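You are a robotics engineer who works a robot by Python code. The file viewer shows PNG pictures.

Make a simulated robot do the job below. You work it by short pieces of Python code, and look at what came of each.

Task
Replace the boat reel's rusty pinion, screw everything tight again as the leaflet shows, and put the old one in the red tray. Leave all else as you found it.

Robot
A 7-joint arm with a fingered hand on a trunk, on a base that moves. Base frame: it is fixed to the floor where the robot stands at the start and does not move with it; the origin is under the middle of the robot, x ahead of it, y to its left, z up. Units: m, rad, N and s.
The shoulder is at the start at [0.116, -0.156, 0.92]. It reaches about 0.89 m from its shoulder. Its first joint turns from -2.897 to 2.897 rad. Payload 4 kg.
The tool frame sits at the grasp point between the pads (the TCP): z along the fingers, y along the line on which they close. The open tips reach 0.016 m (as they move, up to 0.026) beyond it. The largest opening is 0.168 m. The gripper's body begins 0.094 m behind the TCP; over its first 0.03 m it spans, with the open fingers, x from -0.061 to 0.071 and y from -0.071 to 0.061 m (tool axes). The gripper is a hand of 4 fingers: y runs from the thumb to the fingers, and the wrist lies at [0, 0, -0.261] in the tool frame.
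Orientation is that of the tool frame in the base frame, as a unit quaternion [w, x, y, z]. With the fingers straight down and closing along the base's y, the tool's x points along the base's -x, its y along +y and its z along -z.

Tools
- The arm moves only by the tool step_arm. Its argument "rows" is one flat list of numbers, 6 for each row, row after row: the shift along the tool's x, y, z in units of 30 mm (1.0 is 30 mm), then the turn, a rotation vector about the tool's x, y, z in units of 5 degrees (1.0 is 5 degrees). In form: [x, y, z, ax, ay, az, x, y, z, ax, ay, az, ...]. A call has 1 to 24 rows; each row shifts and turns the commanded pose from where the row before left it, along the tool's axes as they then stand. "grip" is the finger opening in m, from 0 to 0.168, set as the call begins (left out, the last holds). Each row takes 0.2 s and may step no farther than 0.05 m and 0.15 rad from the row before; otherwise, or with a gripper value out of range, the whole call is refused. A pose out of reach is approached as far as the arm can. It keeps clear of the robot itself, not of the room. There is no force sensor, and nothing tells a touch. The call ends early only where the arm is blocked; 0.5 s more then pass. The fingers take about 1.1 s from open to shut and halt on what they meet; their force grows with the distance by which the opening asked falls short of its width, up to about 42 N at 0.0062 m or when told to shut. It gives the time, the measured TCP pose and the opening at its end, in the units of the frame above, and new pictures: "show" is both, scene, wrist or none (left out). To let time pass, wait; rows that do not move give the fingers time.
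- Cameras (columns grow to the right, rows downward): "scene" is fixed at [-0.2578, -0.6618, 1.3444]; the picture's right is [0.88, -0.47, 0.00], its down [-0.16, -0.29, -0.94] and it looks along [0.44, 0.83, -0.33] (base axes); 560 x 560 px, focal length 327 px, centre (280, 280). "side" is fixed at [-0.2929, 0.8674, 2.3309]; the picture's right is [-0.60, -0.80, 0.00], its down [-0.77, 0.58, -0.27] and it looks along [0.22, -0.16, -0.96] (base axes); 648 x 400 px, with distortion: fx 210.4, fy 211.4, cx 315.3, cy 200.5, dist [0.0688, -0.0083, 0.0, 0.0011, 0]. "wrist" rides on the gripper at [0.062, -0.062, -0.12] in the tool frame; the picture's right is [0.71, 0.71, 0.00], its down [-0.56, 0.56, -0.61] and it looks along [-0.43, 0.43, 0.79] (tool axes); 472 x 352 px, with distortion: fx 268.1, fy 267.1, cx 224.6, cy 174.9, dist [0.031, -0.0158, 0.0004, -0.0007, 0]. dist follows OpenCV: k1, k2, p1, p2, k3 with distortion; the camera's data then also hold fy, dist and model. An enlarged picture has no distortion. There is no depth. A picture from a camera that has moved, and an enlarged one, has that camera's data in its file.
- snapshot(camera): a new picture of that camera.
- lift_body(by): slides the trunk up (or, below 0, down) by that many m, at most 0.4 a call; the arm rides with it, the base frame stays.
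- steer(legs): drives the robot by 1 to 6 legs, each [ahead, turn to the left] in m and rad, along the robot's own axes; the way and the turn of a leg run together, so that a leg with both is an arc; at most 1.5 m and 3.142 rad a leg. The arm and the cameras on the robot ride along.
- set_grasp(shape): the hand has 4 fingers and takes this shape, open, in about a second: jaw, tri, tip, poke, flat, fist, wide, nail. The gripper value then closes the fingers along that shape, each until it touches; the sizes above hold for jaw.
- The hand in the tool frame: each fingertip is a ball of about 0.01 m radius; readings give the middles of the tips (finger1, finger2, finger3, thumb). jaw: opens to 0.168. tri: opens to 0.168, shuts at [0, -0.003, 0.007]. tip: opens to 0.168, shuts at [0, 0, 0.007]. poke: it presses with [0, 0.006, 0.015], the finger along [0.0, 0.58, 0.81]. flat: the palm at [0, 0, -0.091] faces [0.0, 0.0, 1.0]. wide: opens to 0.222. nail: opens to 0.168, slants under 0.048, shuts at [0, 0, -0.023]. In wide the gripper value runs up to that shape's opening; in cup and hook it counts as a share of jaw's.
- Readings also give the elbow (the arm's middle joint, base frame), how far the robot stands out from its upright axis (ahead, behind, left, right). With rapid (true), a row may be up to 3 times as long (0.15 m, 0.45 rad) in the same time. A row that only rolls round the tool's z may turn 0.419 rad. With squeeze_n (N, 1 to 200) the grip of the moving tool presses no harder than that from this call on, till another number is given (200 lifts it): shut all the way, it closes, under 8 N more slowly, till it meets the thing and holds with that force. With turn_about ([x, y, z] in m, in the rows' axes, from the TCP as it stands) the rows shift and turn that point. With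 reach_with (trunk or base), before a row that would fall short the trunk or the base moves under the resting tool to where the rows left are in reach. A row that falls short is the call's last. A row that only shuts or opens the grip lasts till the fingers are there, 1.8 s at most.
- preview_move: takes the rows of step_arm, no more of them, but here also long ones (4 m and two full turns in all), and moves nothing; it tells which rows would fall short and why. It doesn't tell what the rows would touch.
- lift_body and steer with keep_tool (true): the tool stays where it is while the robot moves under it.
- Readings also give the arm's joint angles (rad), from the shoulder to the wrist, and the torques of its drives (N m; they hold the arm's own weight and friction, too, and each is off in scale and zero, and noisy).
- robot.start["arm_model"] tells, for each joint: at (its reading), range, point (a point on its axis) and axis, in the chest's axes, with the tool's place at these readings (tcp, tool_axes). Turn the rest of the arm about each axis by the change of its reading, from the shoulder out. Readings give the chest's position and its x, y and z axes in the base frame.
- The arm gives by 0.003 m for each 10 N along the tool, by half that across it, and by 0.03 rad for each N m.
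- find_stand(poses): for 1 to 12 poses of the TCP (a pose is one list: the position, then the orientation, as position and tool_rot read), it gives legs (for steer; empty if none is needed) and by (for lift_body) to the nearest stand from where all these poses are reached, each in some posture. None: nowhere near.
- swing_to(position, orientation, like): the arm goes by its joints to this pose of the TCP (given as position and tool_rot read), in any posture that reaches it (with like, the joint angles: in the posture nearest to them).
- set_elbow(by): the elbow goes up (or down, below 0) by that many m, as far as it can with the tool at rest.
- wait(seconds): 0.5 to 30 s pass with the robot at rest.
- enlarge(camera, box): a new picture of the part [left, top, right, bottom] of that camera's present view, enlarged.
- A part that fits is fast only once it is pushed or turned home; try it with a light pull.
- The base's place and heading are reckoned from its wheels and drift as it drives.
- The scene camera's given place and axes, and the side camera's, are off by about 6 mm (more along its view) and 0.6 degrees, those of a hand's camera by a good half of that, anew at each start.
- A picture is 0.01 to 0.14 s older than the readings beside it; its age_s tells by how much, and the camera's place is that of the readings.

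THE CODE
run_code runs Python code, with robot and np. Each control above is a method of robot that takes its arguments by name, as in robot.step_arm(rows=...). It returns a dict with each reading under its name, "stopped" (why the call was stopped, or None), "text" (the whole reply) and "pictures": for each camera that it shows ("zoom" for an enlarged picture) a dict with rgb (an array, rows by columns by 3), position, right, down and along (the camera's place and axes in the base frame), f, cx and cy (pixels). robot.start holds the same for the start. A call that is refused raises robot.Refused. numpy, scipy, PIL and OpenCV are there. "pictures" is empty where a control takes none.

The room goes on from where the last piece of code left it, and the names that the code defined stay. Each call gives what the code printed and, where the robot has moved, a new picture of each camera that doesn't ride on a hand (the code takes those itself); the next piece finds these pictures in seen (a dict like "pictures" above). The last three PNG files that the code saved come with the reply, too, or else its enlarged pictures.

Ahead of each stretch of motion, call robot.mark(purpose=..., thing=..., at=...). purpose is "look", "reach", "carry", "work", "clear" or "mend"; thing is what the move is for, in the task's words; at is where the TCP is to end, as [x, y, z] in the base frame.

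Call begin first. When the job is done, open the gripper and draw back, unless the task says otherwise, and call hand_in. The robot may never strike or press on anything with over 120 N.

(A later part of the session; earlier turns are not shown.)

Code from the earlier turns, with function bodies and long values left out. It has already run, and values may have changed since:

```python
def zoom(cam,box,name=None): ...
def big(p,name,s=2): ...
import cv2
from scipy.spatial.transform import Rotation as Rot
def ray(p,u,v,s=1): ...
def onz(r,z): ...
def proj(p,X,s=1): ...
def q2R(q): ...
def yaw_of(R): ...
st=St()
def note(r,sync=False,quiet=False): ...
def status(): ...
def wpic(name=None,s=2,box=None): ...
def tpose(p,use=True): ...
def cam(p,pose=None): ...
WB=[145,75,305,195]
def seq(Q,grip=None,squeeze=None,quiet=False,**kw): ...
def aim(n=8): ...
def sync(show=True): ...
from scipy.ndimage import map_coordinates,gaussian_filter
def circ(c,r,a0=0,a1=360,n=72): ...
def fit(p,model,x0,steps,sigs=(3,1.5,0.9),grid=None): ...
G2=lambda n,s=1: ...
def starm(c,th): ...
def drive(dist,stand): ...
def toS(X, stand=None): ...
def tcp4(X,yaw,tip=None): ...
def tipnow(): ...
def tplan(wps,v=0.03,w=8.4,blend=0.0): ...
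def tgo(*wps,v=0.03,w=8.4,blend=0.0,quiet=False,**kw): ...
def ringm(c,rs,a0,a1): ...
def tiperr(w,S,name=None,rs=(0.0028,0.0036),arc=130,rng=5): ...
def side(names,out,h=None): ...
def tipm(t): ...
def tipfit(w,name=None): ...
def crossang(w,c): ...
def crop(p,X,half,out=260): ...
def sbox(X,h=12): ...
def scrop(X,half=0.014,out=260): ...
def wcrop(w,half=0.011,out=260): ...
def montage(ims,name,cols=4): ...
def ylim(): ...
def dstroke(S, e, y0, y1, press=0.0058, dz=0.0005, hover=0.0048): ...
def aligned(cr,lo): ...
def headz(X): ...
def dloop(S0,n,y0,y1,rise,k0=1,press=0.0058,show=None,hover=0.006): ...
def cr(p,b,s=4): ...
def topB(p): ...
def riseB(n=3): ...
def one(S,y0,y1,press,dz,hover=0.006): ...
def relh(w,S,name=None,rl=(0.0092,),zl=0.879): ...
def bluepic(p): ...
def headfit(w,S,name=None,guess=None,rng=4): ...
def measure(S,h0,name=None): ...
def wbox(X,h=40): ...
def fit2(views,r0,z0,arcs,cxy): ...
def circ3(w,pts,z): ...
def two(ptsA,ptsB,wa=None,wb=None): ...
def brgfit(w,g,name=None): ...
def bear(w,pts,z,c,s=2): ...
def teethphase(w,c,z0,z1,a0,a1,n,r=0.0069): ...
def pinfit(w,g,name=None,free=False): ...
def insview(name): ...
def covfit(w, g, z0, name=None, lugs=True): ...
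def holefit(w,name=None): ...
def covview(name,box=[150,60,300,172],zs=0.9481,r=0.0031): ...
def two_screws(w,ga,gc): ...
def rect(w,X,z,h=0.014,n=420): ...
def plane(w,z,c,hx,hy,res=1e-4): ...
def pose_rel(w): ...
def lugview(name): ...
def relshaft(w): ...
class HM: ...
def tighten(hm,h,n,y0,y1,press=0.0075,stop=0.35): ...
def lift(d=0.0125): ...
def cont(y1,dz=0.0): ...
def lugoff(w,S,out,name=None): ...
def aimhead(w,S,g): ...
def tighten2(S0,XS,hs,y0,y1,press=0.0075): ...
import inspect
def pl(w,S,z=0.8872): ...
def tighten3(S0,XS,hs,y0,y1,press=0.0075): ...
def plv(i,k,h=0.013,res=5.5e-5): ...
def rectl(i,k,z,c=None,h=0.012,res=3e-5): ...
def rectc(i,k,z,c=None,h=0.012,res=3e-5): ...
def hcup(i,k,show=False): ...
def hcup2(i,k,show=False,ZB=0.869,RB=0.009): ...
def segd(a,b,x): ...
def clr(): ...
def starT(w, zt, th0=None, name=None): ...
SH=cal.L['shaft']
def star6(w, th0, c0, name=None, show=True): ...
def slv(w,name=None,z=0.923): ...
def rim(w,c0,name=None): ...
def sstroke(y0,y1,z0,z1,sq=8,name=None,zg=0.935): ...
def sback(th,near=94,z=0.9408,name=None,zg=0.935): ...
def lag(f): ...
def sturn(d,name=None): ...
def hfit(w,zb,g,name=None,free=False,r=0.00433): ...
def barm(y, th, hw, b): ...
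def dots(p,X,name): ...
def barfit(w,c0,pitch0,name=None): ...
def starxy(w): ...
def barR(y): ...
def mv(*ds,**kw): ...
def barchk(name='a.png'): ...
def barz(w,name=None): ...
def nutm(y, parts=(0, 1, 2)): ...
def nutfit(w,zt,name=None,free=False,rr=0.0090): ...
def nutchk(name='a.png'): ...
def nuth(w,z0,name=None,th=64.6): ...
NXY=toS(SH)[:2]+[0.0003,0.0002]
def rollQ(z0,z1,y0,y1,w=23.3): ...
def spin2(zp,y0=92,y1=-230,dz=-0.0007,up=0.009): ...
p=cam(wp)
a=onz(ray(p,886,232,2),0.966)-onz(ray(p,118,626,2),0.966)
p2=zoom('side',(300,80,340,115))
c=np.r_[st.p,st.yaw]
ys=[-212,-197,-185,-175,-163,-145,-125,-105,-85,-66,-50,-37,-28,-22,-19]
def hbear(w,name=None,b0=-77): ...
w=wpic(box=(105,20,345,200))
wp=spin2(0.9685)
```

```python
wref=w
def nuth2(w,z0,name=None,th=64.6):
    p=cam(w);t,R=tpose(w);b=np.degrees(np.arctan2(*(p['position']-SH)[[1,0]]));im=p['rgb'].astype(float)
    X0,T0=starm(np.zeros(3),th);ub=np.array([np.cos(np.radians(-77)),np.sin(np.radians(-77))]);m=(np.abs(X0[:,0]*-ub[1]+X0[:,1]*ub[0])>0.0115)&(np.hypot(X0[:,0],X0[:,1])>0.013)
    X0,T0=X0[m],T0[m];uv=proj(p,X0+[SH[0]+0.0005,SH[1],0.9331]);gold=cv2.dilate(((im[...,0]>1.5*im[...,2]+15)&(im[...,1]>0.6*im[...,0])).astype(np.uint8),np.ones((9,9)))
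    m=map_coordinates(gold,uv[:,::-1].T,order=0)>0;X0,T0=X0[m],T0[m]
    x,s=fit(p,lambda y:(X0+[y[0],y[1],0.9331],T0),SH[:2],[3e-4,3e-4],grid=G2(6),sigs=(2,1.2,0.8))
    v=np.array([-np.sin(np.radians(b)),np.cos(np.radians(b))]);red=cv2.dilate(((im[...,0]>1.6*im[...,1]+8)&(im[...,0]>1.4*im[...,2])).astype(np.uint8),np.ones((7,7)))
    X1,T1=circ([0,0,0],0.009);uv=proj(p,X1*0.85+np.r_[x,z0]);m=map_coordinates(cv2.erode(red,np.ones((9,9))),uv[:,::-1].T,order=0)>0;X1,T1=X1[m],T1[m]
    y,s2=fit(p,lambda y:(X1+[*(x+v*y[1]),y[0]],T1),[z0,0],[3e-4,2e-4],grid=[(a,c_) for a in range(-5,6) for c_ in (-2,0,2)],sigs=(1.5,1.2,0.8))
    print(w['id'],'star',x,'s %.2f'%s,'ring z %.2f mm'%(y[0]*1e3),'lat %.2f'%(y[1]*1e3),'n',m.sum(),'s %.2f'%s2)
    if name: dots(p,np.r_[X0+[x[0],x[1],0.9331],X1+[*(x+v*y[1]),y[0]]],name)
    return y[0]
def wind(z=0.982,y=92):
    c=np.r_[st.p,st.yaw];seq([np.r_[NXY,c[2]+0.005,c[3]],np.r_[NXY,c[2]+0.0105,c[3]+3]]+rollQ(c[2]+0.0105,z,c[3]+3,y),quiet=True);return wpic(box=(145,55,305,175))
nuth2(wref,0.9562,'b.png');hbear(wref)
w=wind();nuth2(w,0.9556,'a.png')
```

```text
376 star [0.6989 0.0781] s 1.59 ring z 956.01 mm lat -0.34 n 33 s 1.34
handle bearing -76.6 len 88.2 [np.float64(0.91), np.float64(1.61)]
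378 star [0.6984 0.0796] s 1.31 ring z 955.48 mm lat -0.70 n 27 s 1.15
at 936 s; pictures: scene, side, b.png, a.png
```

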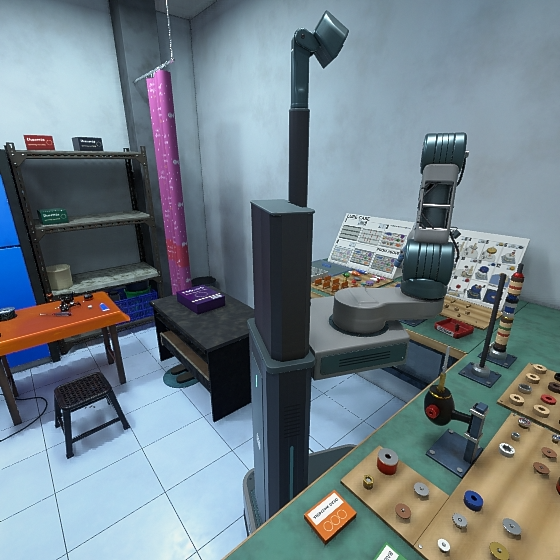

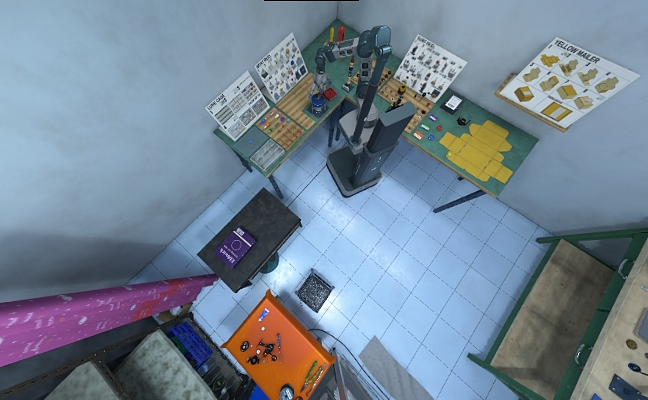

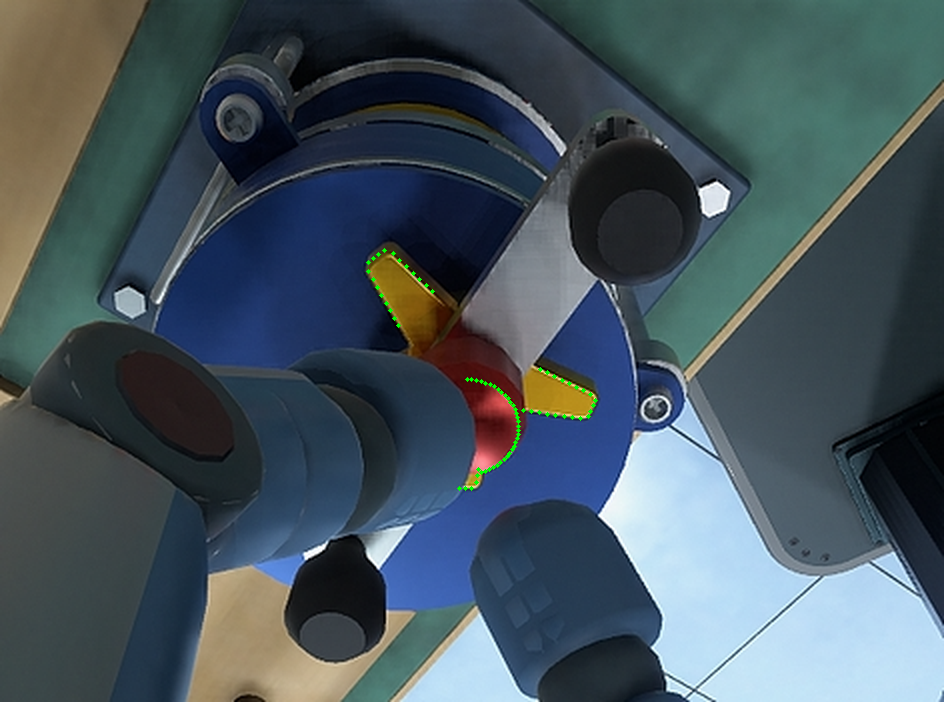

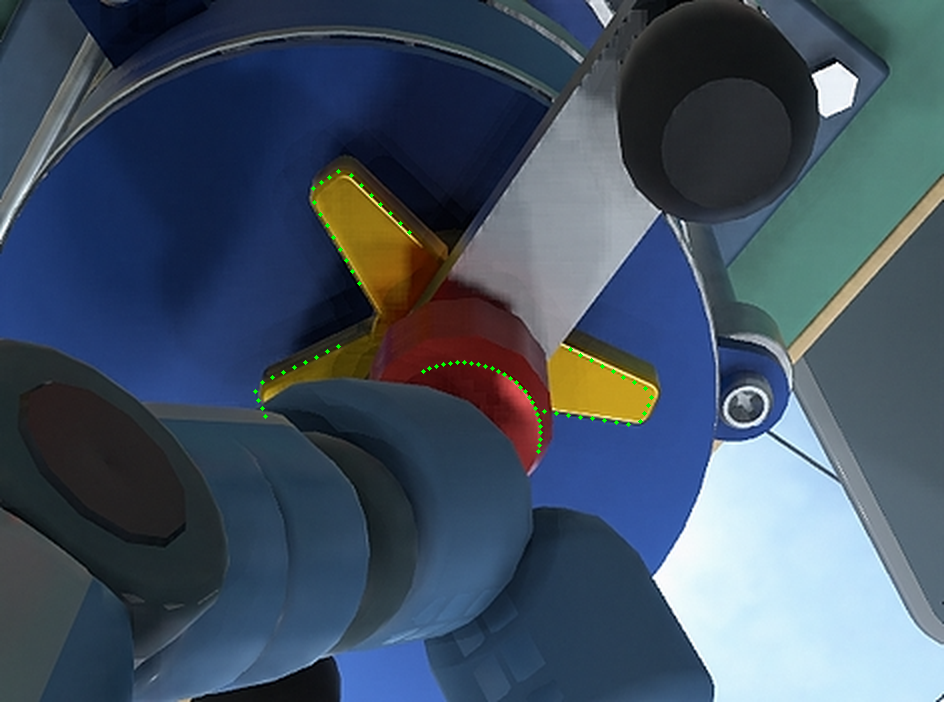

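```python
z=0.9555;L=[]
for i in range(3):
    zp=0.9685-(0.9562-z)+0.0003
    spin2(zp);w=wind(zp+0.0125);z2=nuth2(w,z-0.00065,'a.png');L.append(w['rgb'])
    z=0.5*(z2+z-0.00065)
print(z);montage(L,'b.png',3)
```

```text
zp 0.9681 z 0.9720 err [1.2 0.1 4.6] tau [-5.69, -5.01] 0.12 grip 0.0
380 star [0.6996 0.0793] s 1.27 ring z 955.19 mm lat -0.65 n 25 s 1.10
zp 0.9676 z 0.9707 err [ 1.1 -0.   3.8] tau [-6.37, -5.2] 0.05 grip 0.0
382 star [0.6979 0.0788] s 1.40 ring z 955.14 mm lat -0.51 n 29 s 1.20
zp 0.9674 z 0.9729 err [-0.7  0.6  6.2] tau [-6.39, -5.0] 0.05 grip 0.0
384 star [0.6986 0.0793] s 1.37 ring z 955.01 mm lat -0.48 n 28 s 1.12
0.9545552136367187
at 960 s; pictures: scene, side, a.png, b.png
```

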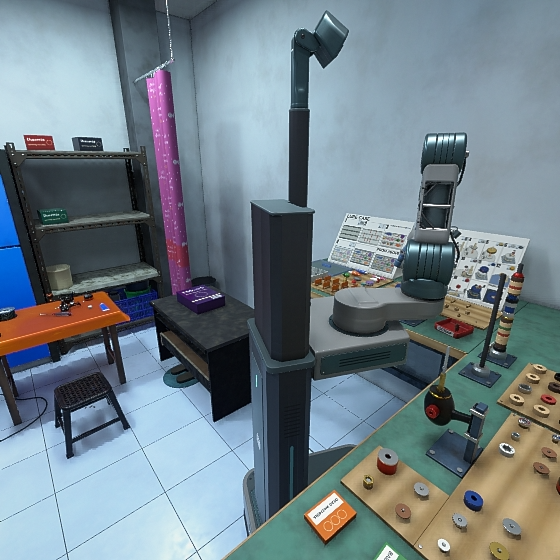

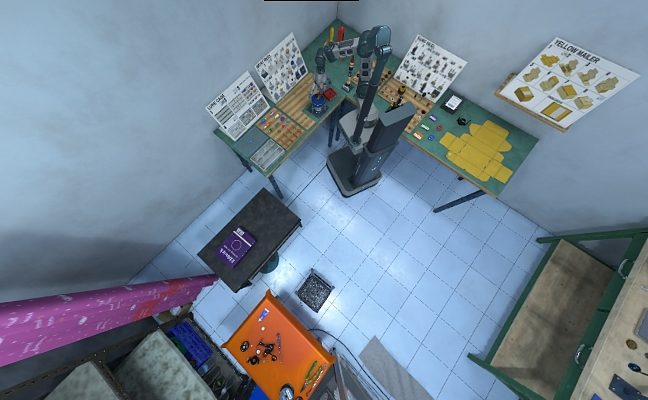

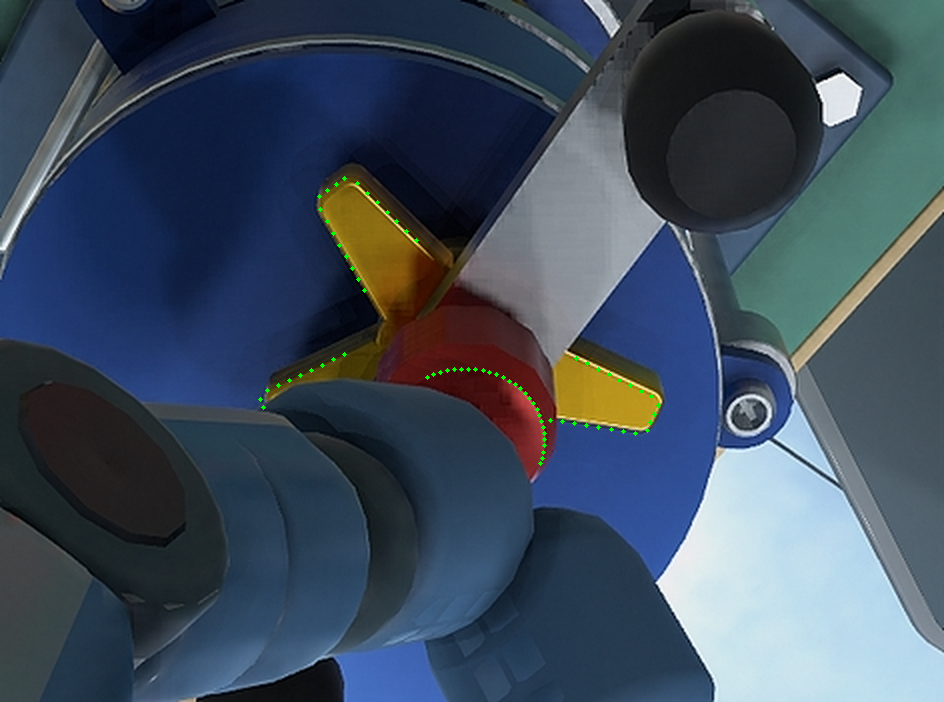

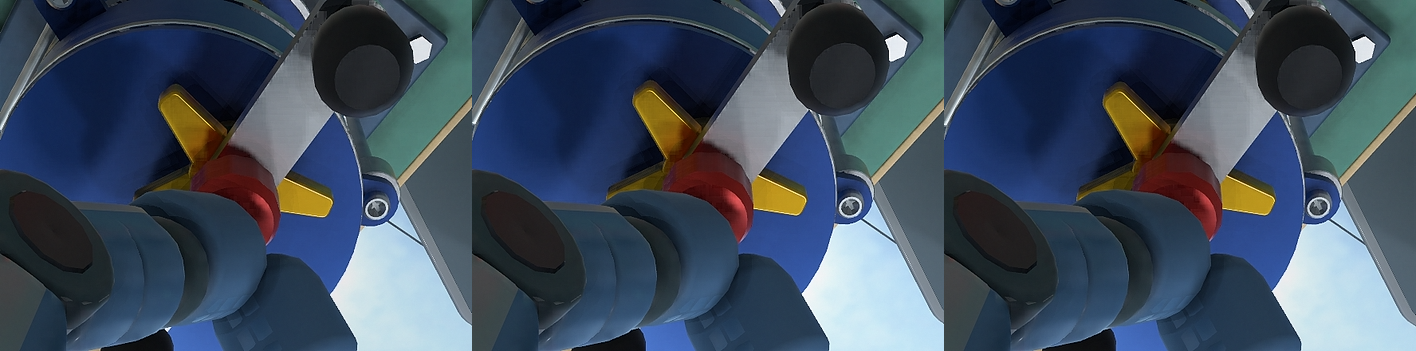

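```python
def nview(i,zz=0.951,h=0.016):
    w=st.W[i];p=cam(w);im=plane(w,zz,[0.6987,0.0788],h,h,8e-5).astype(float);im=np.clip((im/255)**0.6*300,0,255).astype(np.uint8).copy();cv2.putText(im,str(i),(5,25),0,0.8,(255,255,0),2);return im
montage([nview(i) for i in (372,375,376,378,380,382,384,30)],'a.png',4)
wz=wpic(box=(195,90,255,135));big(wz,'b.png',2);print(st.r['fingertips'])
p2=zoom('side',(308,88,328,106));big(p2,'c.png',1.2)
```

```text
[[0.0962, 0.0005, 0.0049], [-0.0001, 0.0075, 0.0056], [-0.0978, 0.0001, 0.0053], [-0.0008, -0.0051, 0.0064]]
at 960 s; pictures: a.png, b.png, c.png
```

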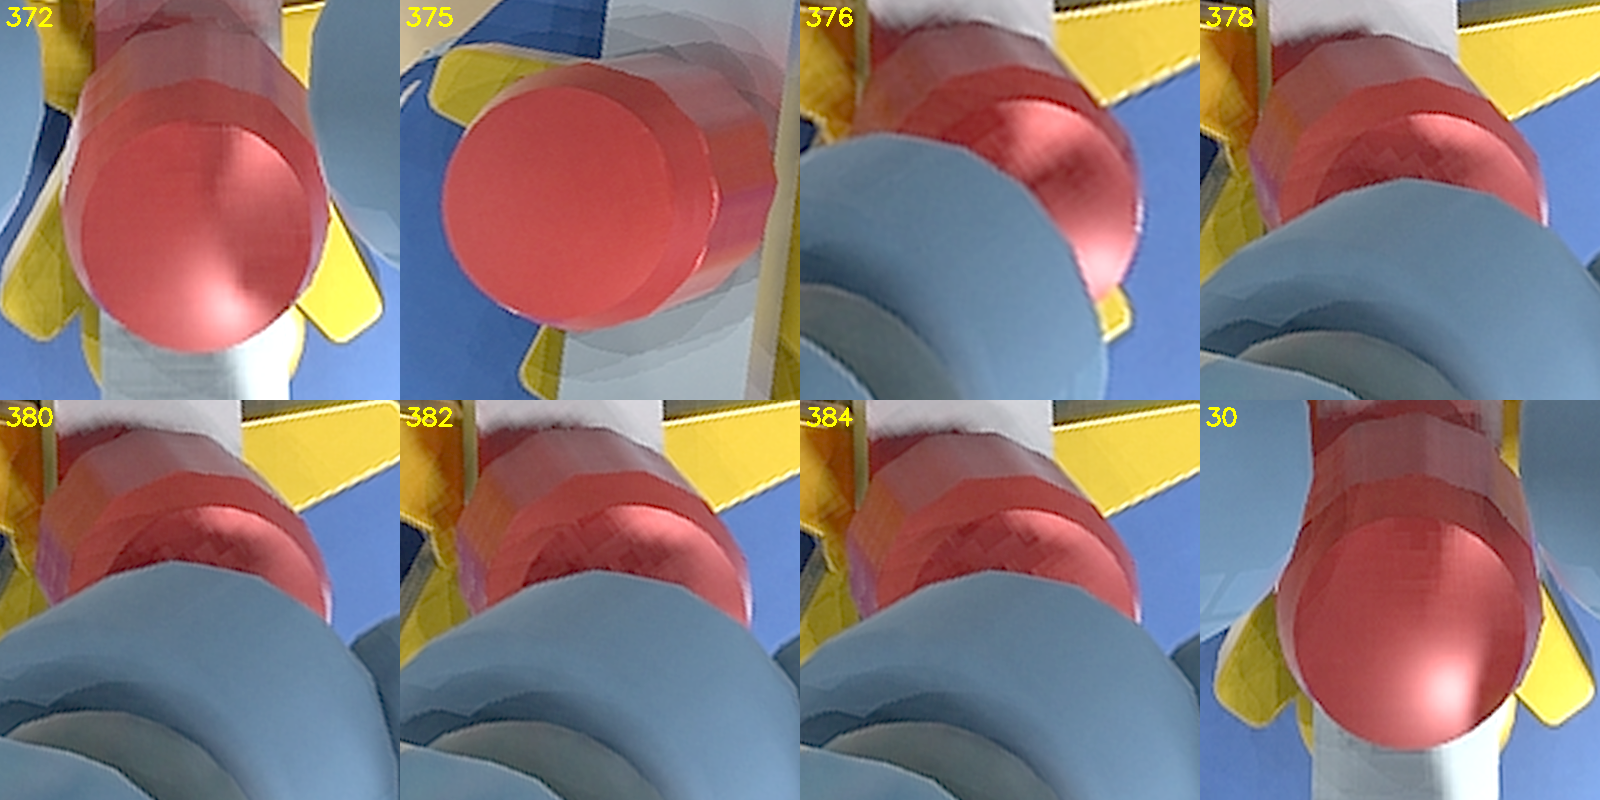

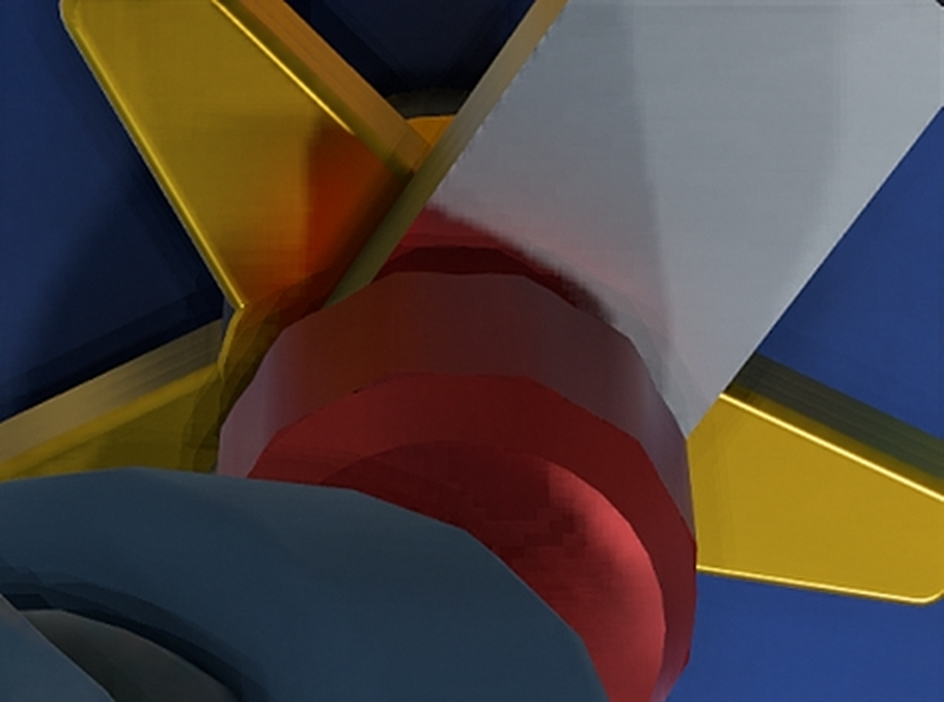

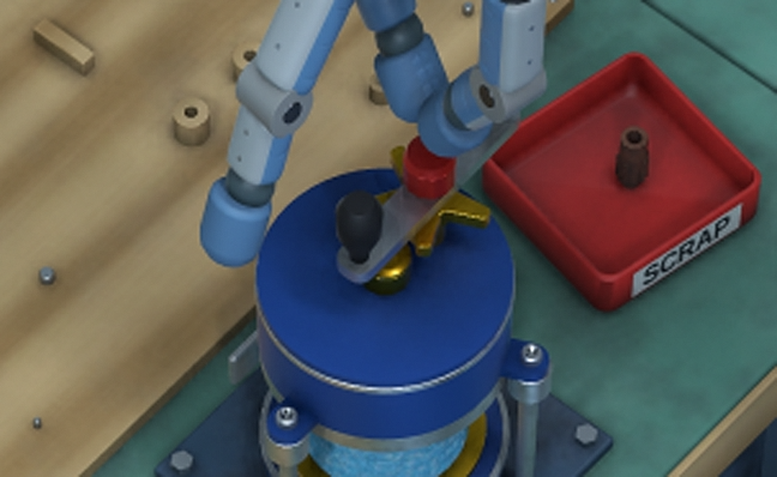

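```python
c=np.r_[st.p,st.yaw];seq([c+[0,0,-0.0005,0],c+[0,0,-0.001,0],c+[0,0,-0.0015,0]],0.010,200,quiet=True);print(st.r['grip_width'],st.r['fingertips'])
assert 0.006<st.r['grip_width']<0.014
wp=spin2(0.9662);print(st.r['fingertips']);big(wp,'b.png',2)
w=wind(0.979);nuth2(w,0.9544,'a.png');print(st.r['fingertips'])
```

```text
0.0103 [[0.1246, 0.0007, -0.0128], [-0.0004, 0.0142, 0.0062], [-0.1243, 0.0009, -0.0134], [-0.0002, -0.0143, 0.008]]
zp 0.9662 z 0.9706 err [ 0.6 -0.3  5.1] tau [-7.16, -6.21] 0.0 grip 0.0103
[[0.1246, 0.0007, -0.0128], [0.0, 0.0152, 0.0056], [-0.1243, 0.0009, -0.0134], [-0.0002, -0.0143, 0.008]]
387 star [0.6989 0.0795] s 1.47 ring z 955.23 mm lat -0.73 n 35 s 1.31
[[0.1246, 0.0007, -0.0128], [0.0, 0.0152, 0.0056], [-0.1243, 0.0009, -0.0134], [-0.0002, -0.0143, 0.008]]
at 970 s; pictures: scene, side, b.png, a.png
```

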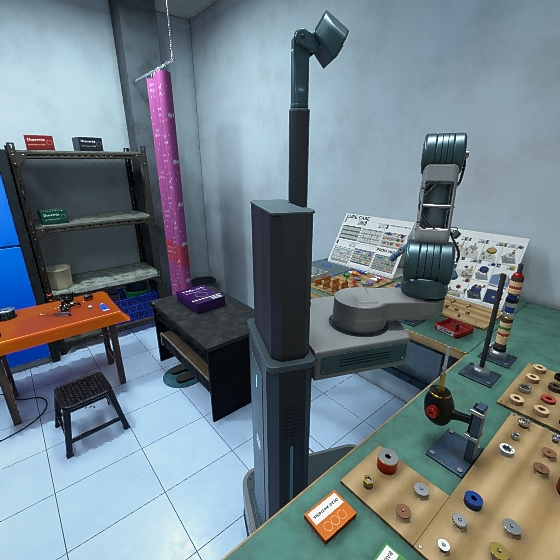

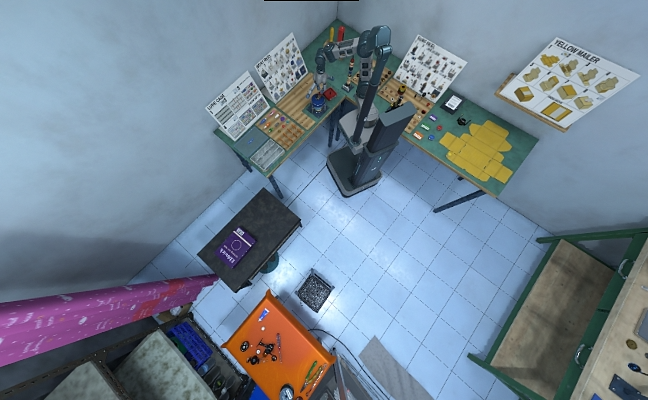

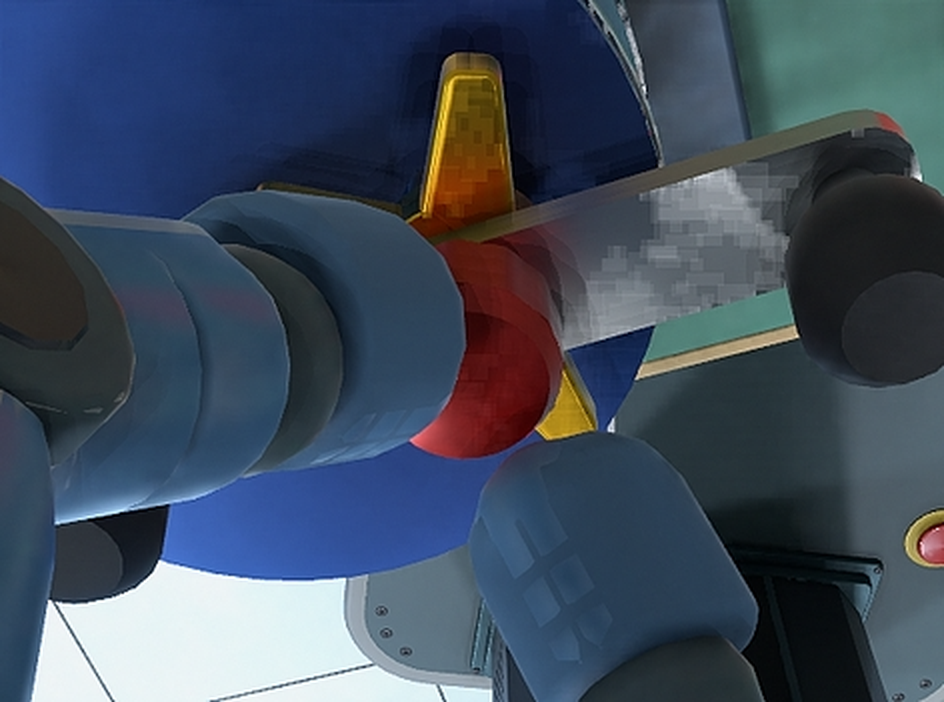

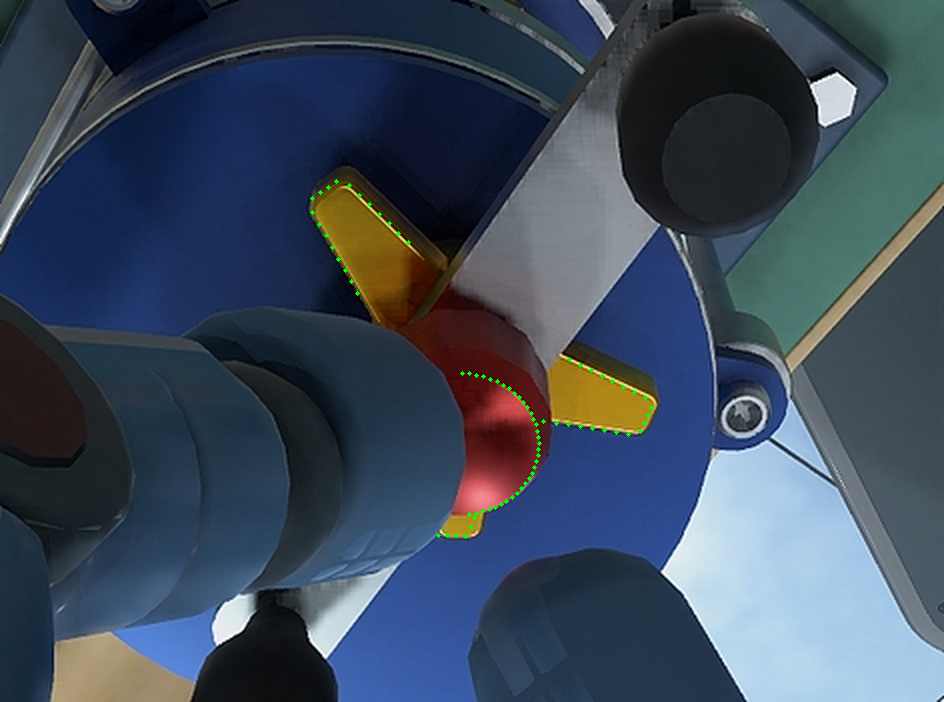

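```python
for i in range(373,len(st.W)): p=st.W[i];print(i,round(yaw_of(p['cR'])),np.round((p['tp']-p['cp'])*1e3,1),p['cp'][2].round(4))
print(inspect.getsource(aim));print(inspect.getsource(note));sync();status()
montage([nview(i) for i in (378,380,382,384,387,386,383,381)],'a.png',4)
```

```text
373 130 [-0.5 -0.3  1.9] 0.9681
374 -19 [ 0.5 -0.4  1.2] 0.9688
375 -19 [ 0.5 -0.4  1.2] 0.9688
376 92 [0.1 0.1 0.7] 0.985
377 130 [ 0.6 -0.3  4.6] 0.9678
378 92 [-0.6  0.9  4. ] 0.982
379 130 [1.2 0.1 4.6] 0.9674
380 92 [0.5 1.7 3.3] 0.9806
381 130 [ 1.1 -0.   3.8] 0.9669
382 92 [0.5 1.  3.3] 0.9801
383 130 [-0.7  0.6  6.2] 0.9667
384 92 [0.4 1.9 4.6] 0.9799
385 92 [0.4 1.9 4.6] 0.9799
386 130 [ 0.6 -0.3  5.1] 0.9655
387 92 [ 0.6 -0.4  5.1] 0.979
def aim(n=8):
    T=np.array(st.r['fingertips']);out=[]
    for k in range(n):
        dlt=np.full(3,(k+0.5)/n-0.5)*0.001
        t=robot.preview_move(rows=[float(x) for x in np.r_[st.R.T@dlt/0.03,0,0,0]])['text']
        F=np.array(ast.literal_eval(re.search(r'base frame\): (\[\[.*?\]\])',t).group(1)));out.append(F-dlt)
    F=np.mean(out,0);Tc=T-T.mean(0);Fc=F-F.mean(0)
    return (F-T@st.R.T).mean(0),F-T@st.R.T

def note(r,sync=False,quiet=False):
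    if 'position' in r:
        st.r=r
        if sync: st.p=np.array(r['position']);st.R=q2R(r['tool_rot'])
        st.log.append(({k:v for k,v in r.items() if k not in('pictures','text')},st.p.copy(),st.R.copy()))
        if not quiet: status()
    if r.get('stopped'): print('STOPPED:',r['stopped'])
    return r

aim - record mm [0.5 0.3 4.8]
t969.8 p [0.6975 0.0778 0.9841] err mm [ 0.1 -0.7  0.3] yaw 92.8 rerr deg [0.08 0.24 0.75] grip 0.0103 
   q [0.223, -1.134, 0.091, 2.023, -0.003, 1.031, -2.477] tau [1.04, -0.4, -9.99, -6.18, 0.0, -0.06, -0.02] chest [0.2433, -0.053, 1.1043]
at 970 s; pictures: scene, side, a.png
```

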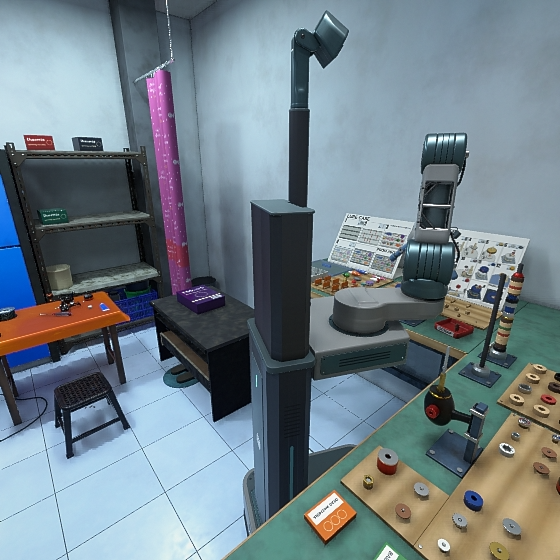

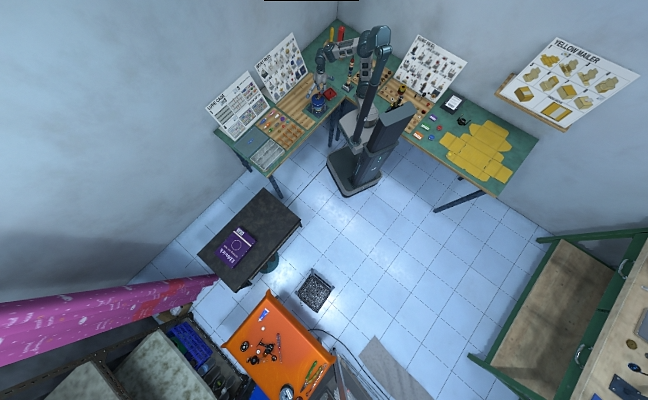

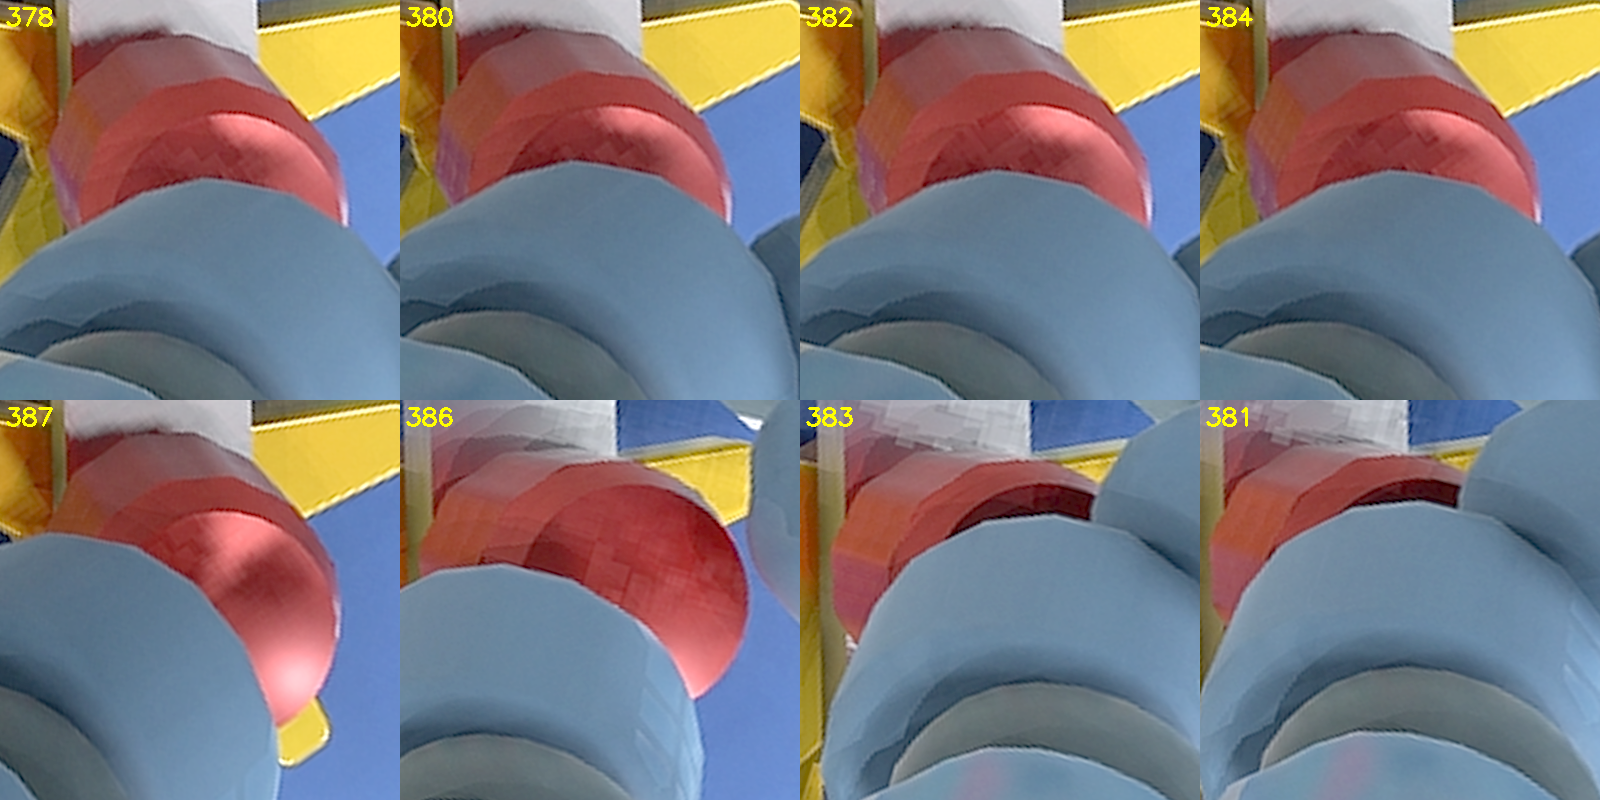

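```python
def wind(z=0.979,y=92):
    sync(False);c=np.r_[st.p,st.yaw];seq([np.r_[NXY,c[2]+0.005,c[3]],np.r_[NXY,z,c[3]+3]]+rollQ(z,z,c[3]+3,y),quiet=True);sync(False);return wpic(box=(145,55,305,175))
seq([np.r_[NXY,0.977,92]],quiet=True)
wp=spin2(0.9655);print(st.r['fingertips']);big(wp,'b.png',2)
w=wind(0.979);nuth2(w,0.9546,'a.png');status()
```

```text
zp 0.9655 z 0.9660 err [-2.1  1.7  1.2] tau [-6.43, -4.92] 0.0 grip 0.0105
[[0.1246, 0.0007, -0.0128], [-0.0001, 0.0133, 0.0063], [-0.1243, 0.0009, -0.0134], [0.0001, -0.0143, 0.006]]
389 star [0.6988 0.0779] s 1.35 ring z 955.41 mm lat -0.81 n 35 s 1.47
t978.5 p [0.6972 0.0755 0.9785] err mm [ 0.1 -2.4 -0.5] yaw 93.1 rerr deg [-0.17  0.32  1.08] grip 0.0116 
   q [0.232, -1.145, 0.106, 2.025, 0.0, 1.018, -2.48] tau [0.76, -0.09, -10.39, -6.22, 0.15, -0.03, 0.07] chest [0.2432, -0.0532, 1.1045]
at 979 s; pictures: scene, side, b.png, a.png
```

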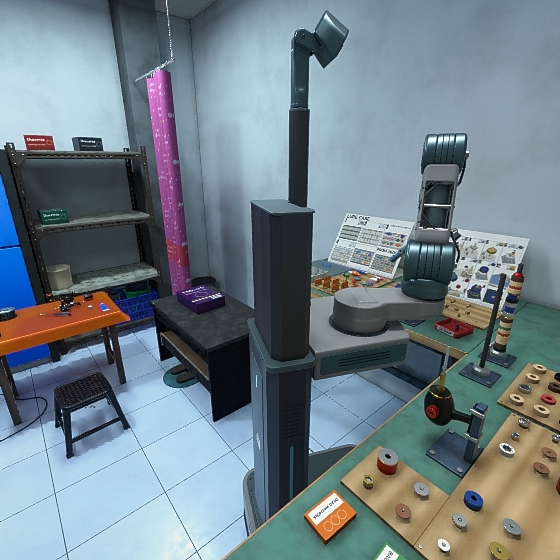

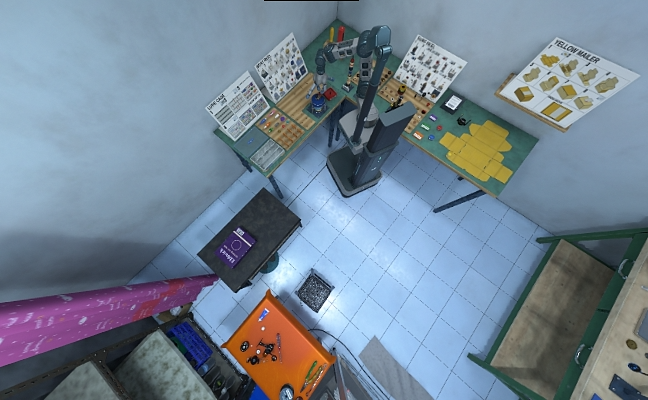

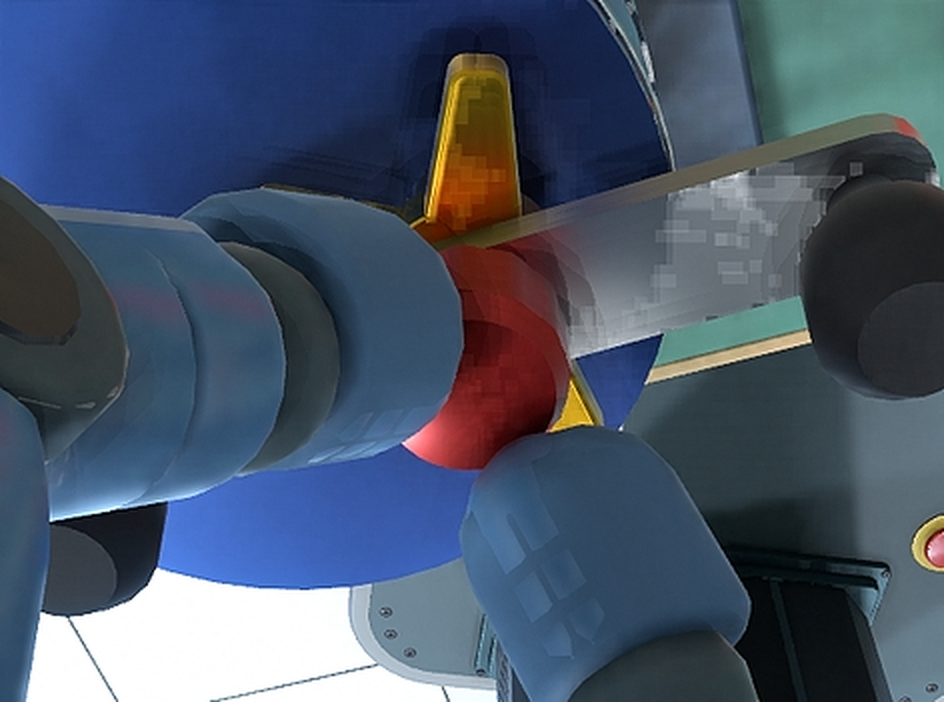

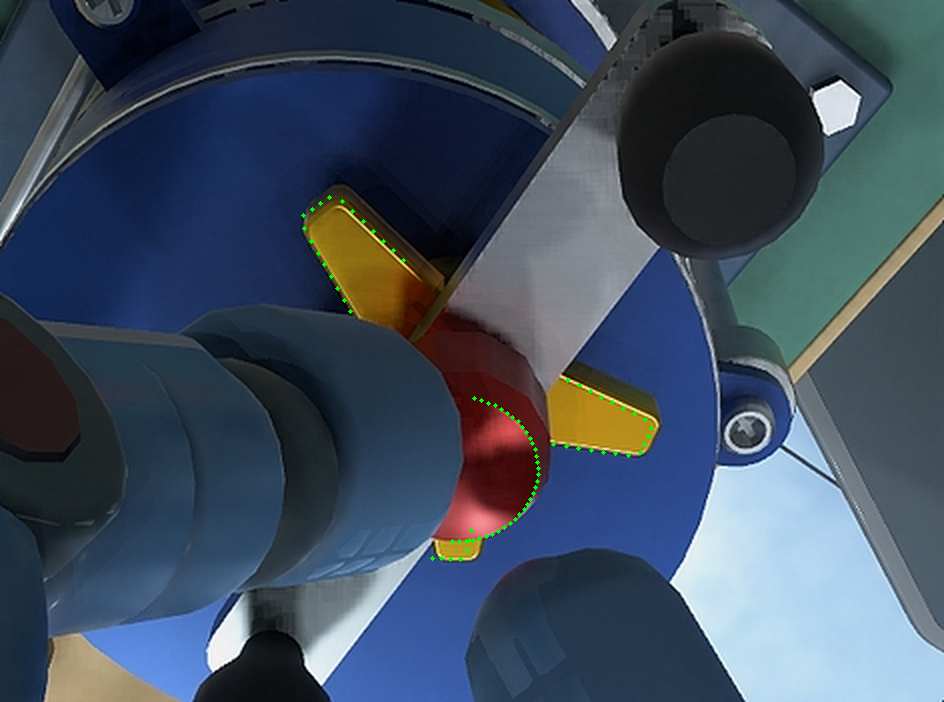

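```python
for i in range(377,388):
    p=st.W[i];p['cp']=p['tp'].copy();p['cR']=p['tR'].copy()
for i in (388,389): p=st.W[i];p['cR']=p['tR'].copy()
NC=np.array([0.6987,0.0785]);EX=np.array([-np.cos(np.radians(12)),-np.sin(np.radians(12))]);EY=np.array([-np.sin(np.radians(12)),np.cos(np.radians(12))])
def starimg(w):
    im=plane(w,0.9331,NC,0.03,0.03,8e-5).astype(np.float32);g=np.clip((im[...,1]-im[...,2])/(im[...,1]+im[...,2]+25),-0.3,0.5);fing=((im[...,2]>im[...,0]*1.15)&(im[...,1]>im[...,2]*0.62))
    return cv2.GaussianBlur(g,(0,0),2),fing,im
def nuth3(w,ref,z0,name=None):
    a,fa,ia=starimg(ref);b_,fb,ib=starimg(w);n=a.shape[0];g=(np.arange(n)-n/2)*8e-5;GX,GY=np.meshgrid(g,g);WX=GX*EX[0]+GY*EY[0];WY=GX*EX[1]+GY*EY[1]
    gold=cv2.dilate(((a>0.25)&(b_>0.25)).astype(np.uint8),np.ones((31,31)));ub=np.array([np.cos(np.radians(-77)),np.sin(np.radians(-77))])
    m=(gold>0)&(np.abs(-WX*ub[1]+WY*ub[0])>0.0135)&(np.hypot(GX,GY)>0.014)&(cv2.dilate(cv2.erode((fa|fb).astype(np.uint8),np.ones((15,15))),np.ones((41,41)))==0)
    Wm=np.eye(2,3,dtype=np.float32);cc,Wm=cv2.findTransformECC(a,b_,Wm,cv2.MOTION_EUCLIDEAN,(3,200,1e-6),m.astype(np.uint8),1)
    c=Wm@[n/2,n/2,1]-n/2;x=NC+(c[0]*EX+c[1]*EY)*8e-5
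    p=cam(w);im=p['rgb'].astype(float);b=np.arctan2(*(p['position']-SH)[[1,0]]);v=np.array([-np.sin(b),np.cos(b)])
    red=cv2.dilate(((im[...,0]>1.6*im[...,1]+8)&(im[...,0]>1.4*im[...,2])).astype(np.uint8),np.ones((7,7)))
    X1,T1=circ([0,0,0],0.009);uv=proj(p,X1*0.85+np.r_[x,z0]);mm=map_coordinates(cv2.erode(red,np.ones((9,9))),uv[:,::-1].T,order=0)>0;X1,T1=X1[mm],T1[mm]
    y,s2=fit(p,lambda y:(X1+[*(x+v*y[1]),y[0]],T1),[z0,0],[3e-4,2e-4],grid=[(a,c_) for a in range(-8,9) for c_ in (-4,-2,0,2,4)],sigs=(1.5,1.2,0.8))
    print(w['id'],'cc %.3f'%cc,'rot %.2f'%np.degrees(Wm[1,0]),'ring z %.2f'%(y[0]*1e3),'lat %.2f'%(y[1]*1e3),'n',mm.sum(),'s %.2f'%s2)
    if name: dots(p,X1+[*(x+v*y[1]),y[0]],name)
    return y[0]
for i in (376,378,380,382,384,387,389): nuth3(st.W[i],st.W[376],0.9555)
for i in (376,378,380,382,384,387,389): nuth3(st.W[i],st.W[387],0.9555)
montage([nview(i) for i in (376,384,387,389)],'a.png',4)
```

```text
376 cc 1.000 rot 0.00 ring z 955.18 lat -0.55 n 32 s 1.36
378 cc 0.978 rot -0.60 ring z 954.71 lat -0.54 n 26 s 1.16
380 cc 0.990 rot -0.74 ring z 954.72 lat -0.55 n 23 s 1.11
382 cc 0.984 rot -0.26 ring z 954.51 lat -0.45 n 26 s 1.19
384 cc 0.990 rot -0.30 ring z 954.58 lat -0.48 n 25 s 1.15
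387 cc 0.986 rot -0.19 ring z 954.44 lat -0.64 n 36 s 1.30
389 cc 0.986 rot -0.64 ring z 954.47 lat -0.46 n 36 s 1.46
376 cc 0.990 rot 0.22 ring z 957.08 lat 0.31 n 35 s 1.30
378 cc 0.997 rot -0.39 ring z 956.67 lat 0.28 n 30 s 1.15
380 cc 0.998 rot -0.52 ring z 956.65 lat 0.31 n 28 s 1.12
382 cc 0.999 rot -0.02 ring z 956.45 lat 0.39 n 31 s 1.22
384 cc 0.996 rot -0.09 ring z 956.53 lat 0.36 n 29 s 1.11
387 cc 1.000 rot 0.00 ring z 956.30 lat 0.23 n 39 s 1.26
389 cc 0.993 rot -0.41 ring z 956.20 lat 0.40 n 39 s 1.42
at 979 s; pictures: a.png
```

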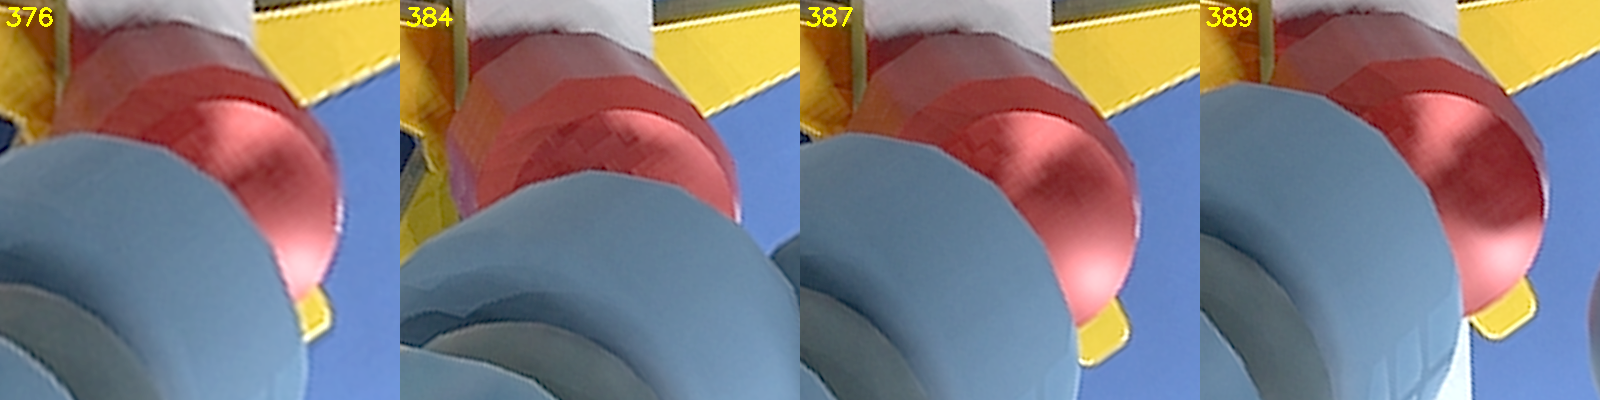

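```python
def resync():
    R=q2R(st.r['tool_rot']);rv=Rot.from_matrix(R@st.R.T).as_rotvec()
    if np.linalg.norm(rv)>np.radians(0.65): st.R=Rot.from_rotvec(0.8*rv).as_matrix()@st.R
    sync(False)
resync();wN=st.W[387]
def gauge(w,z0): return nuth3(w,wN,z0+0.00095)-0.00095
seq([np.r_[NXY,0.974,92]],quiet=True)
wp=spin2(0.9615);print(st.r['fingertips']);big(wp,'b.png',2)
w=wind(0.978);z=gauge(w,0.9548);big(w,'a.png',2);status()
```

```text
zp 0.9615 z 0.9644 err [0.  1.5 3.6] tau [-5.76, -4.62] 0.01 grip 0.0111
[[0.111, -0.0003, -0.0027], [-0.0005, 0.0131, 0.005], [-0.1119, -0.0001, -0.0043], [0.0001, -0.0133, 0.0064]]
391 cc 0.995 rot -0.05 ring z 955.44 lat 0.39 n 38 s 1.40
t987.4 p [0.6965 0.0778 0.9791] err mm [-0.1 -0.8  0.8] yaw 92.3 rerr deg [-0.08 -0.24  0.27] grip 0.0099 
   q [0.236, -1.157, 0.099, 2.032, 0.009, 1.009, -2.466] tau [0.56, -0.4, -10.26, -6.3, 0.1, -0.13, 0.04] chest [0.243, -0.0532, 1.1042]
at 987 s; pictures: scene, side, b.png, a.png
```

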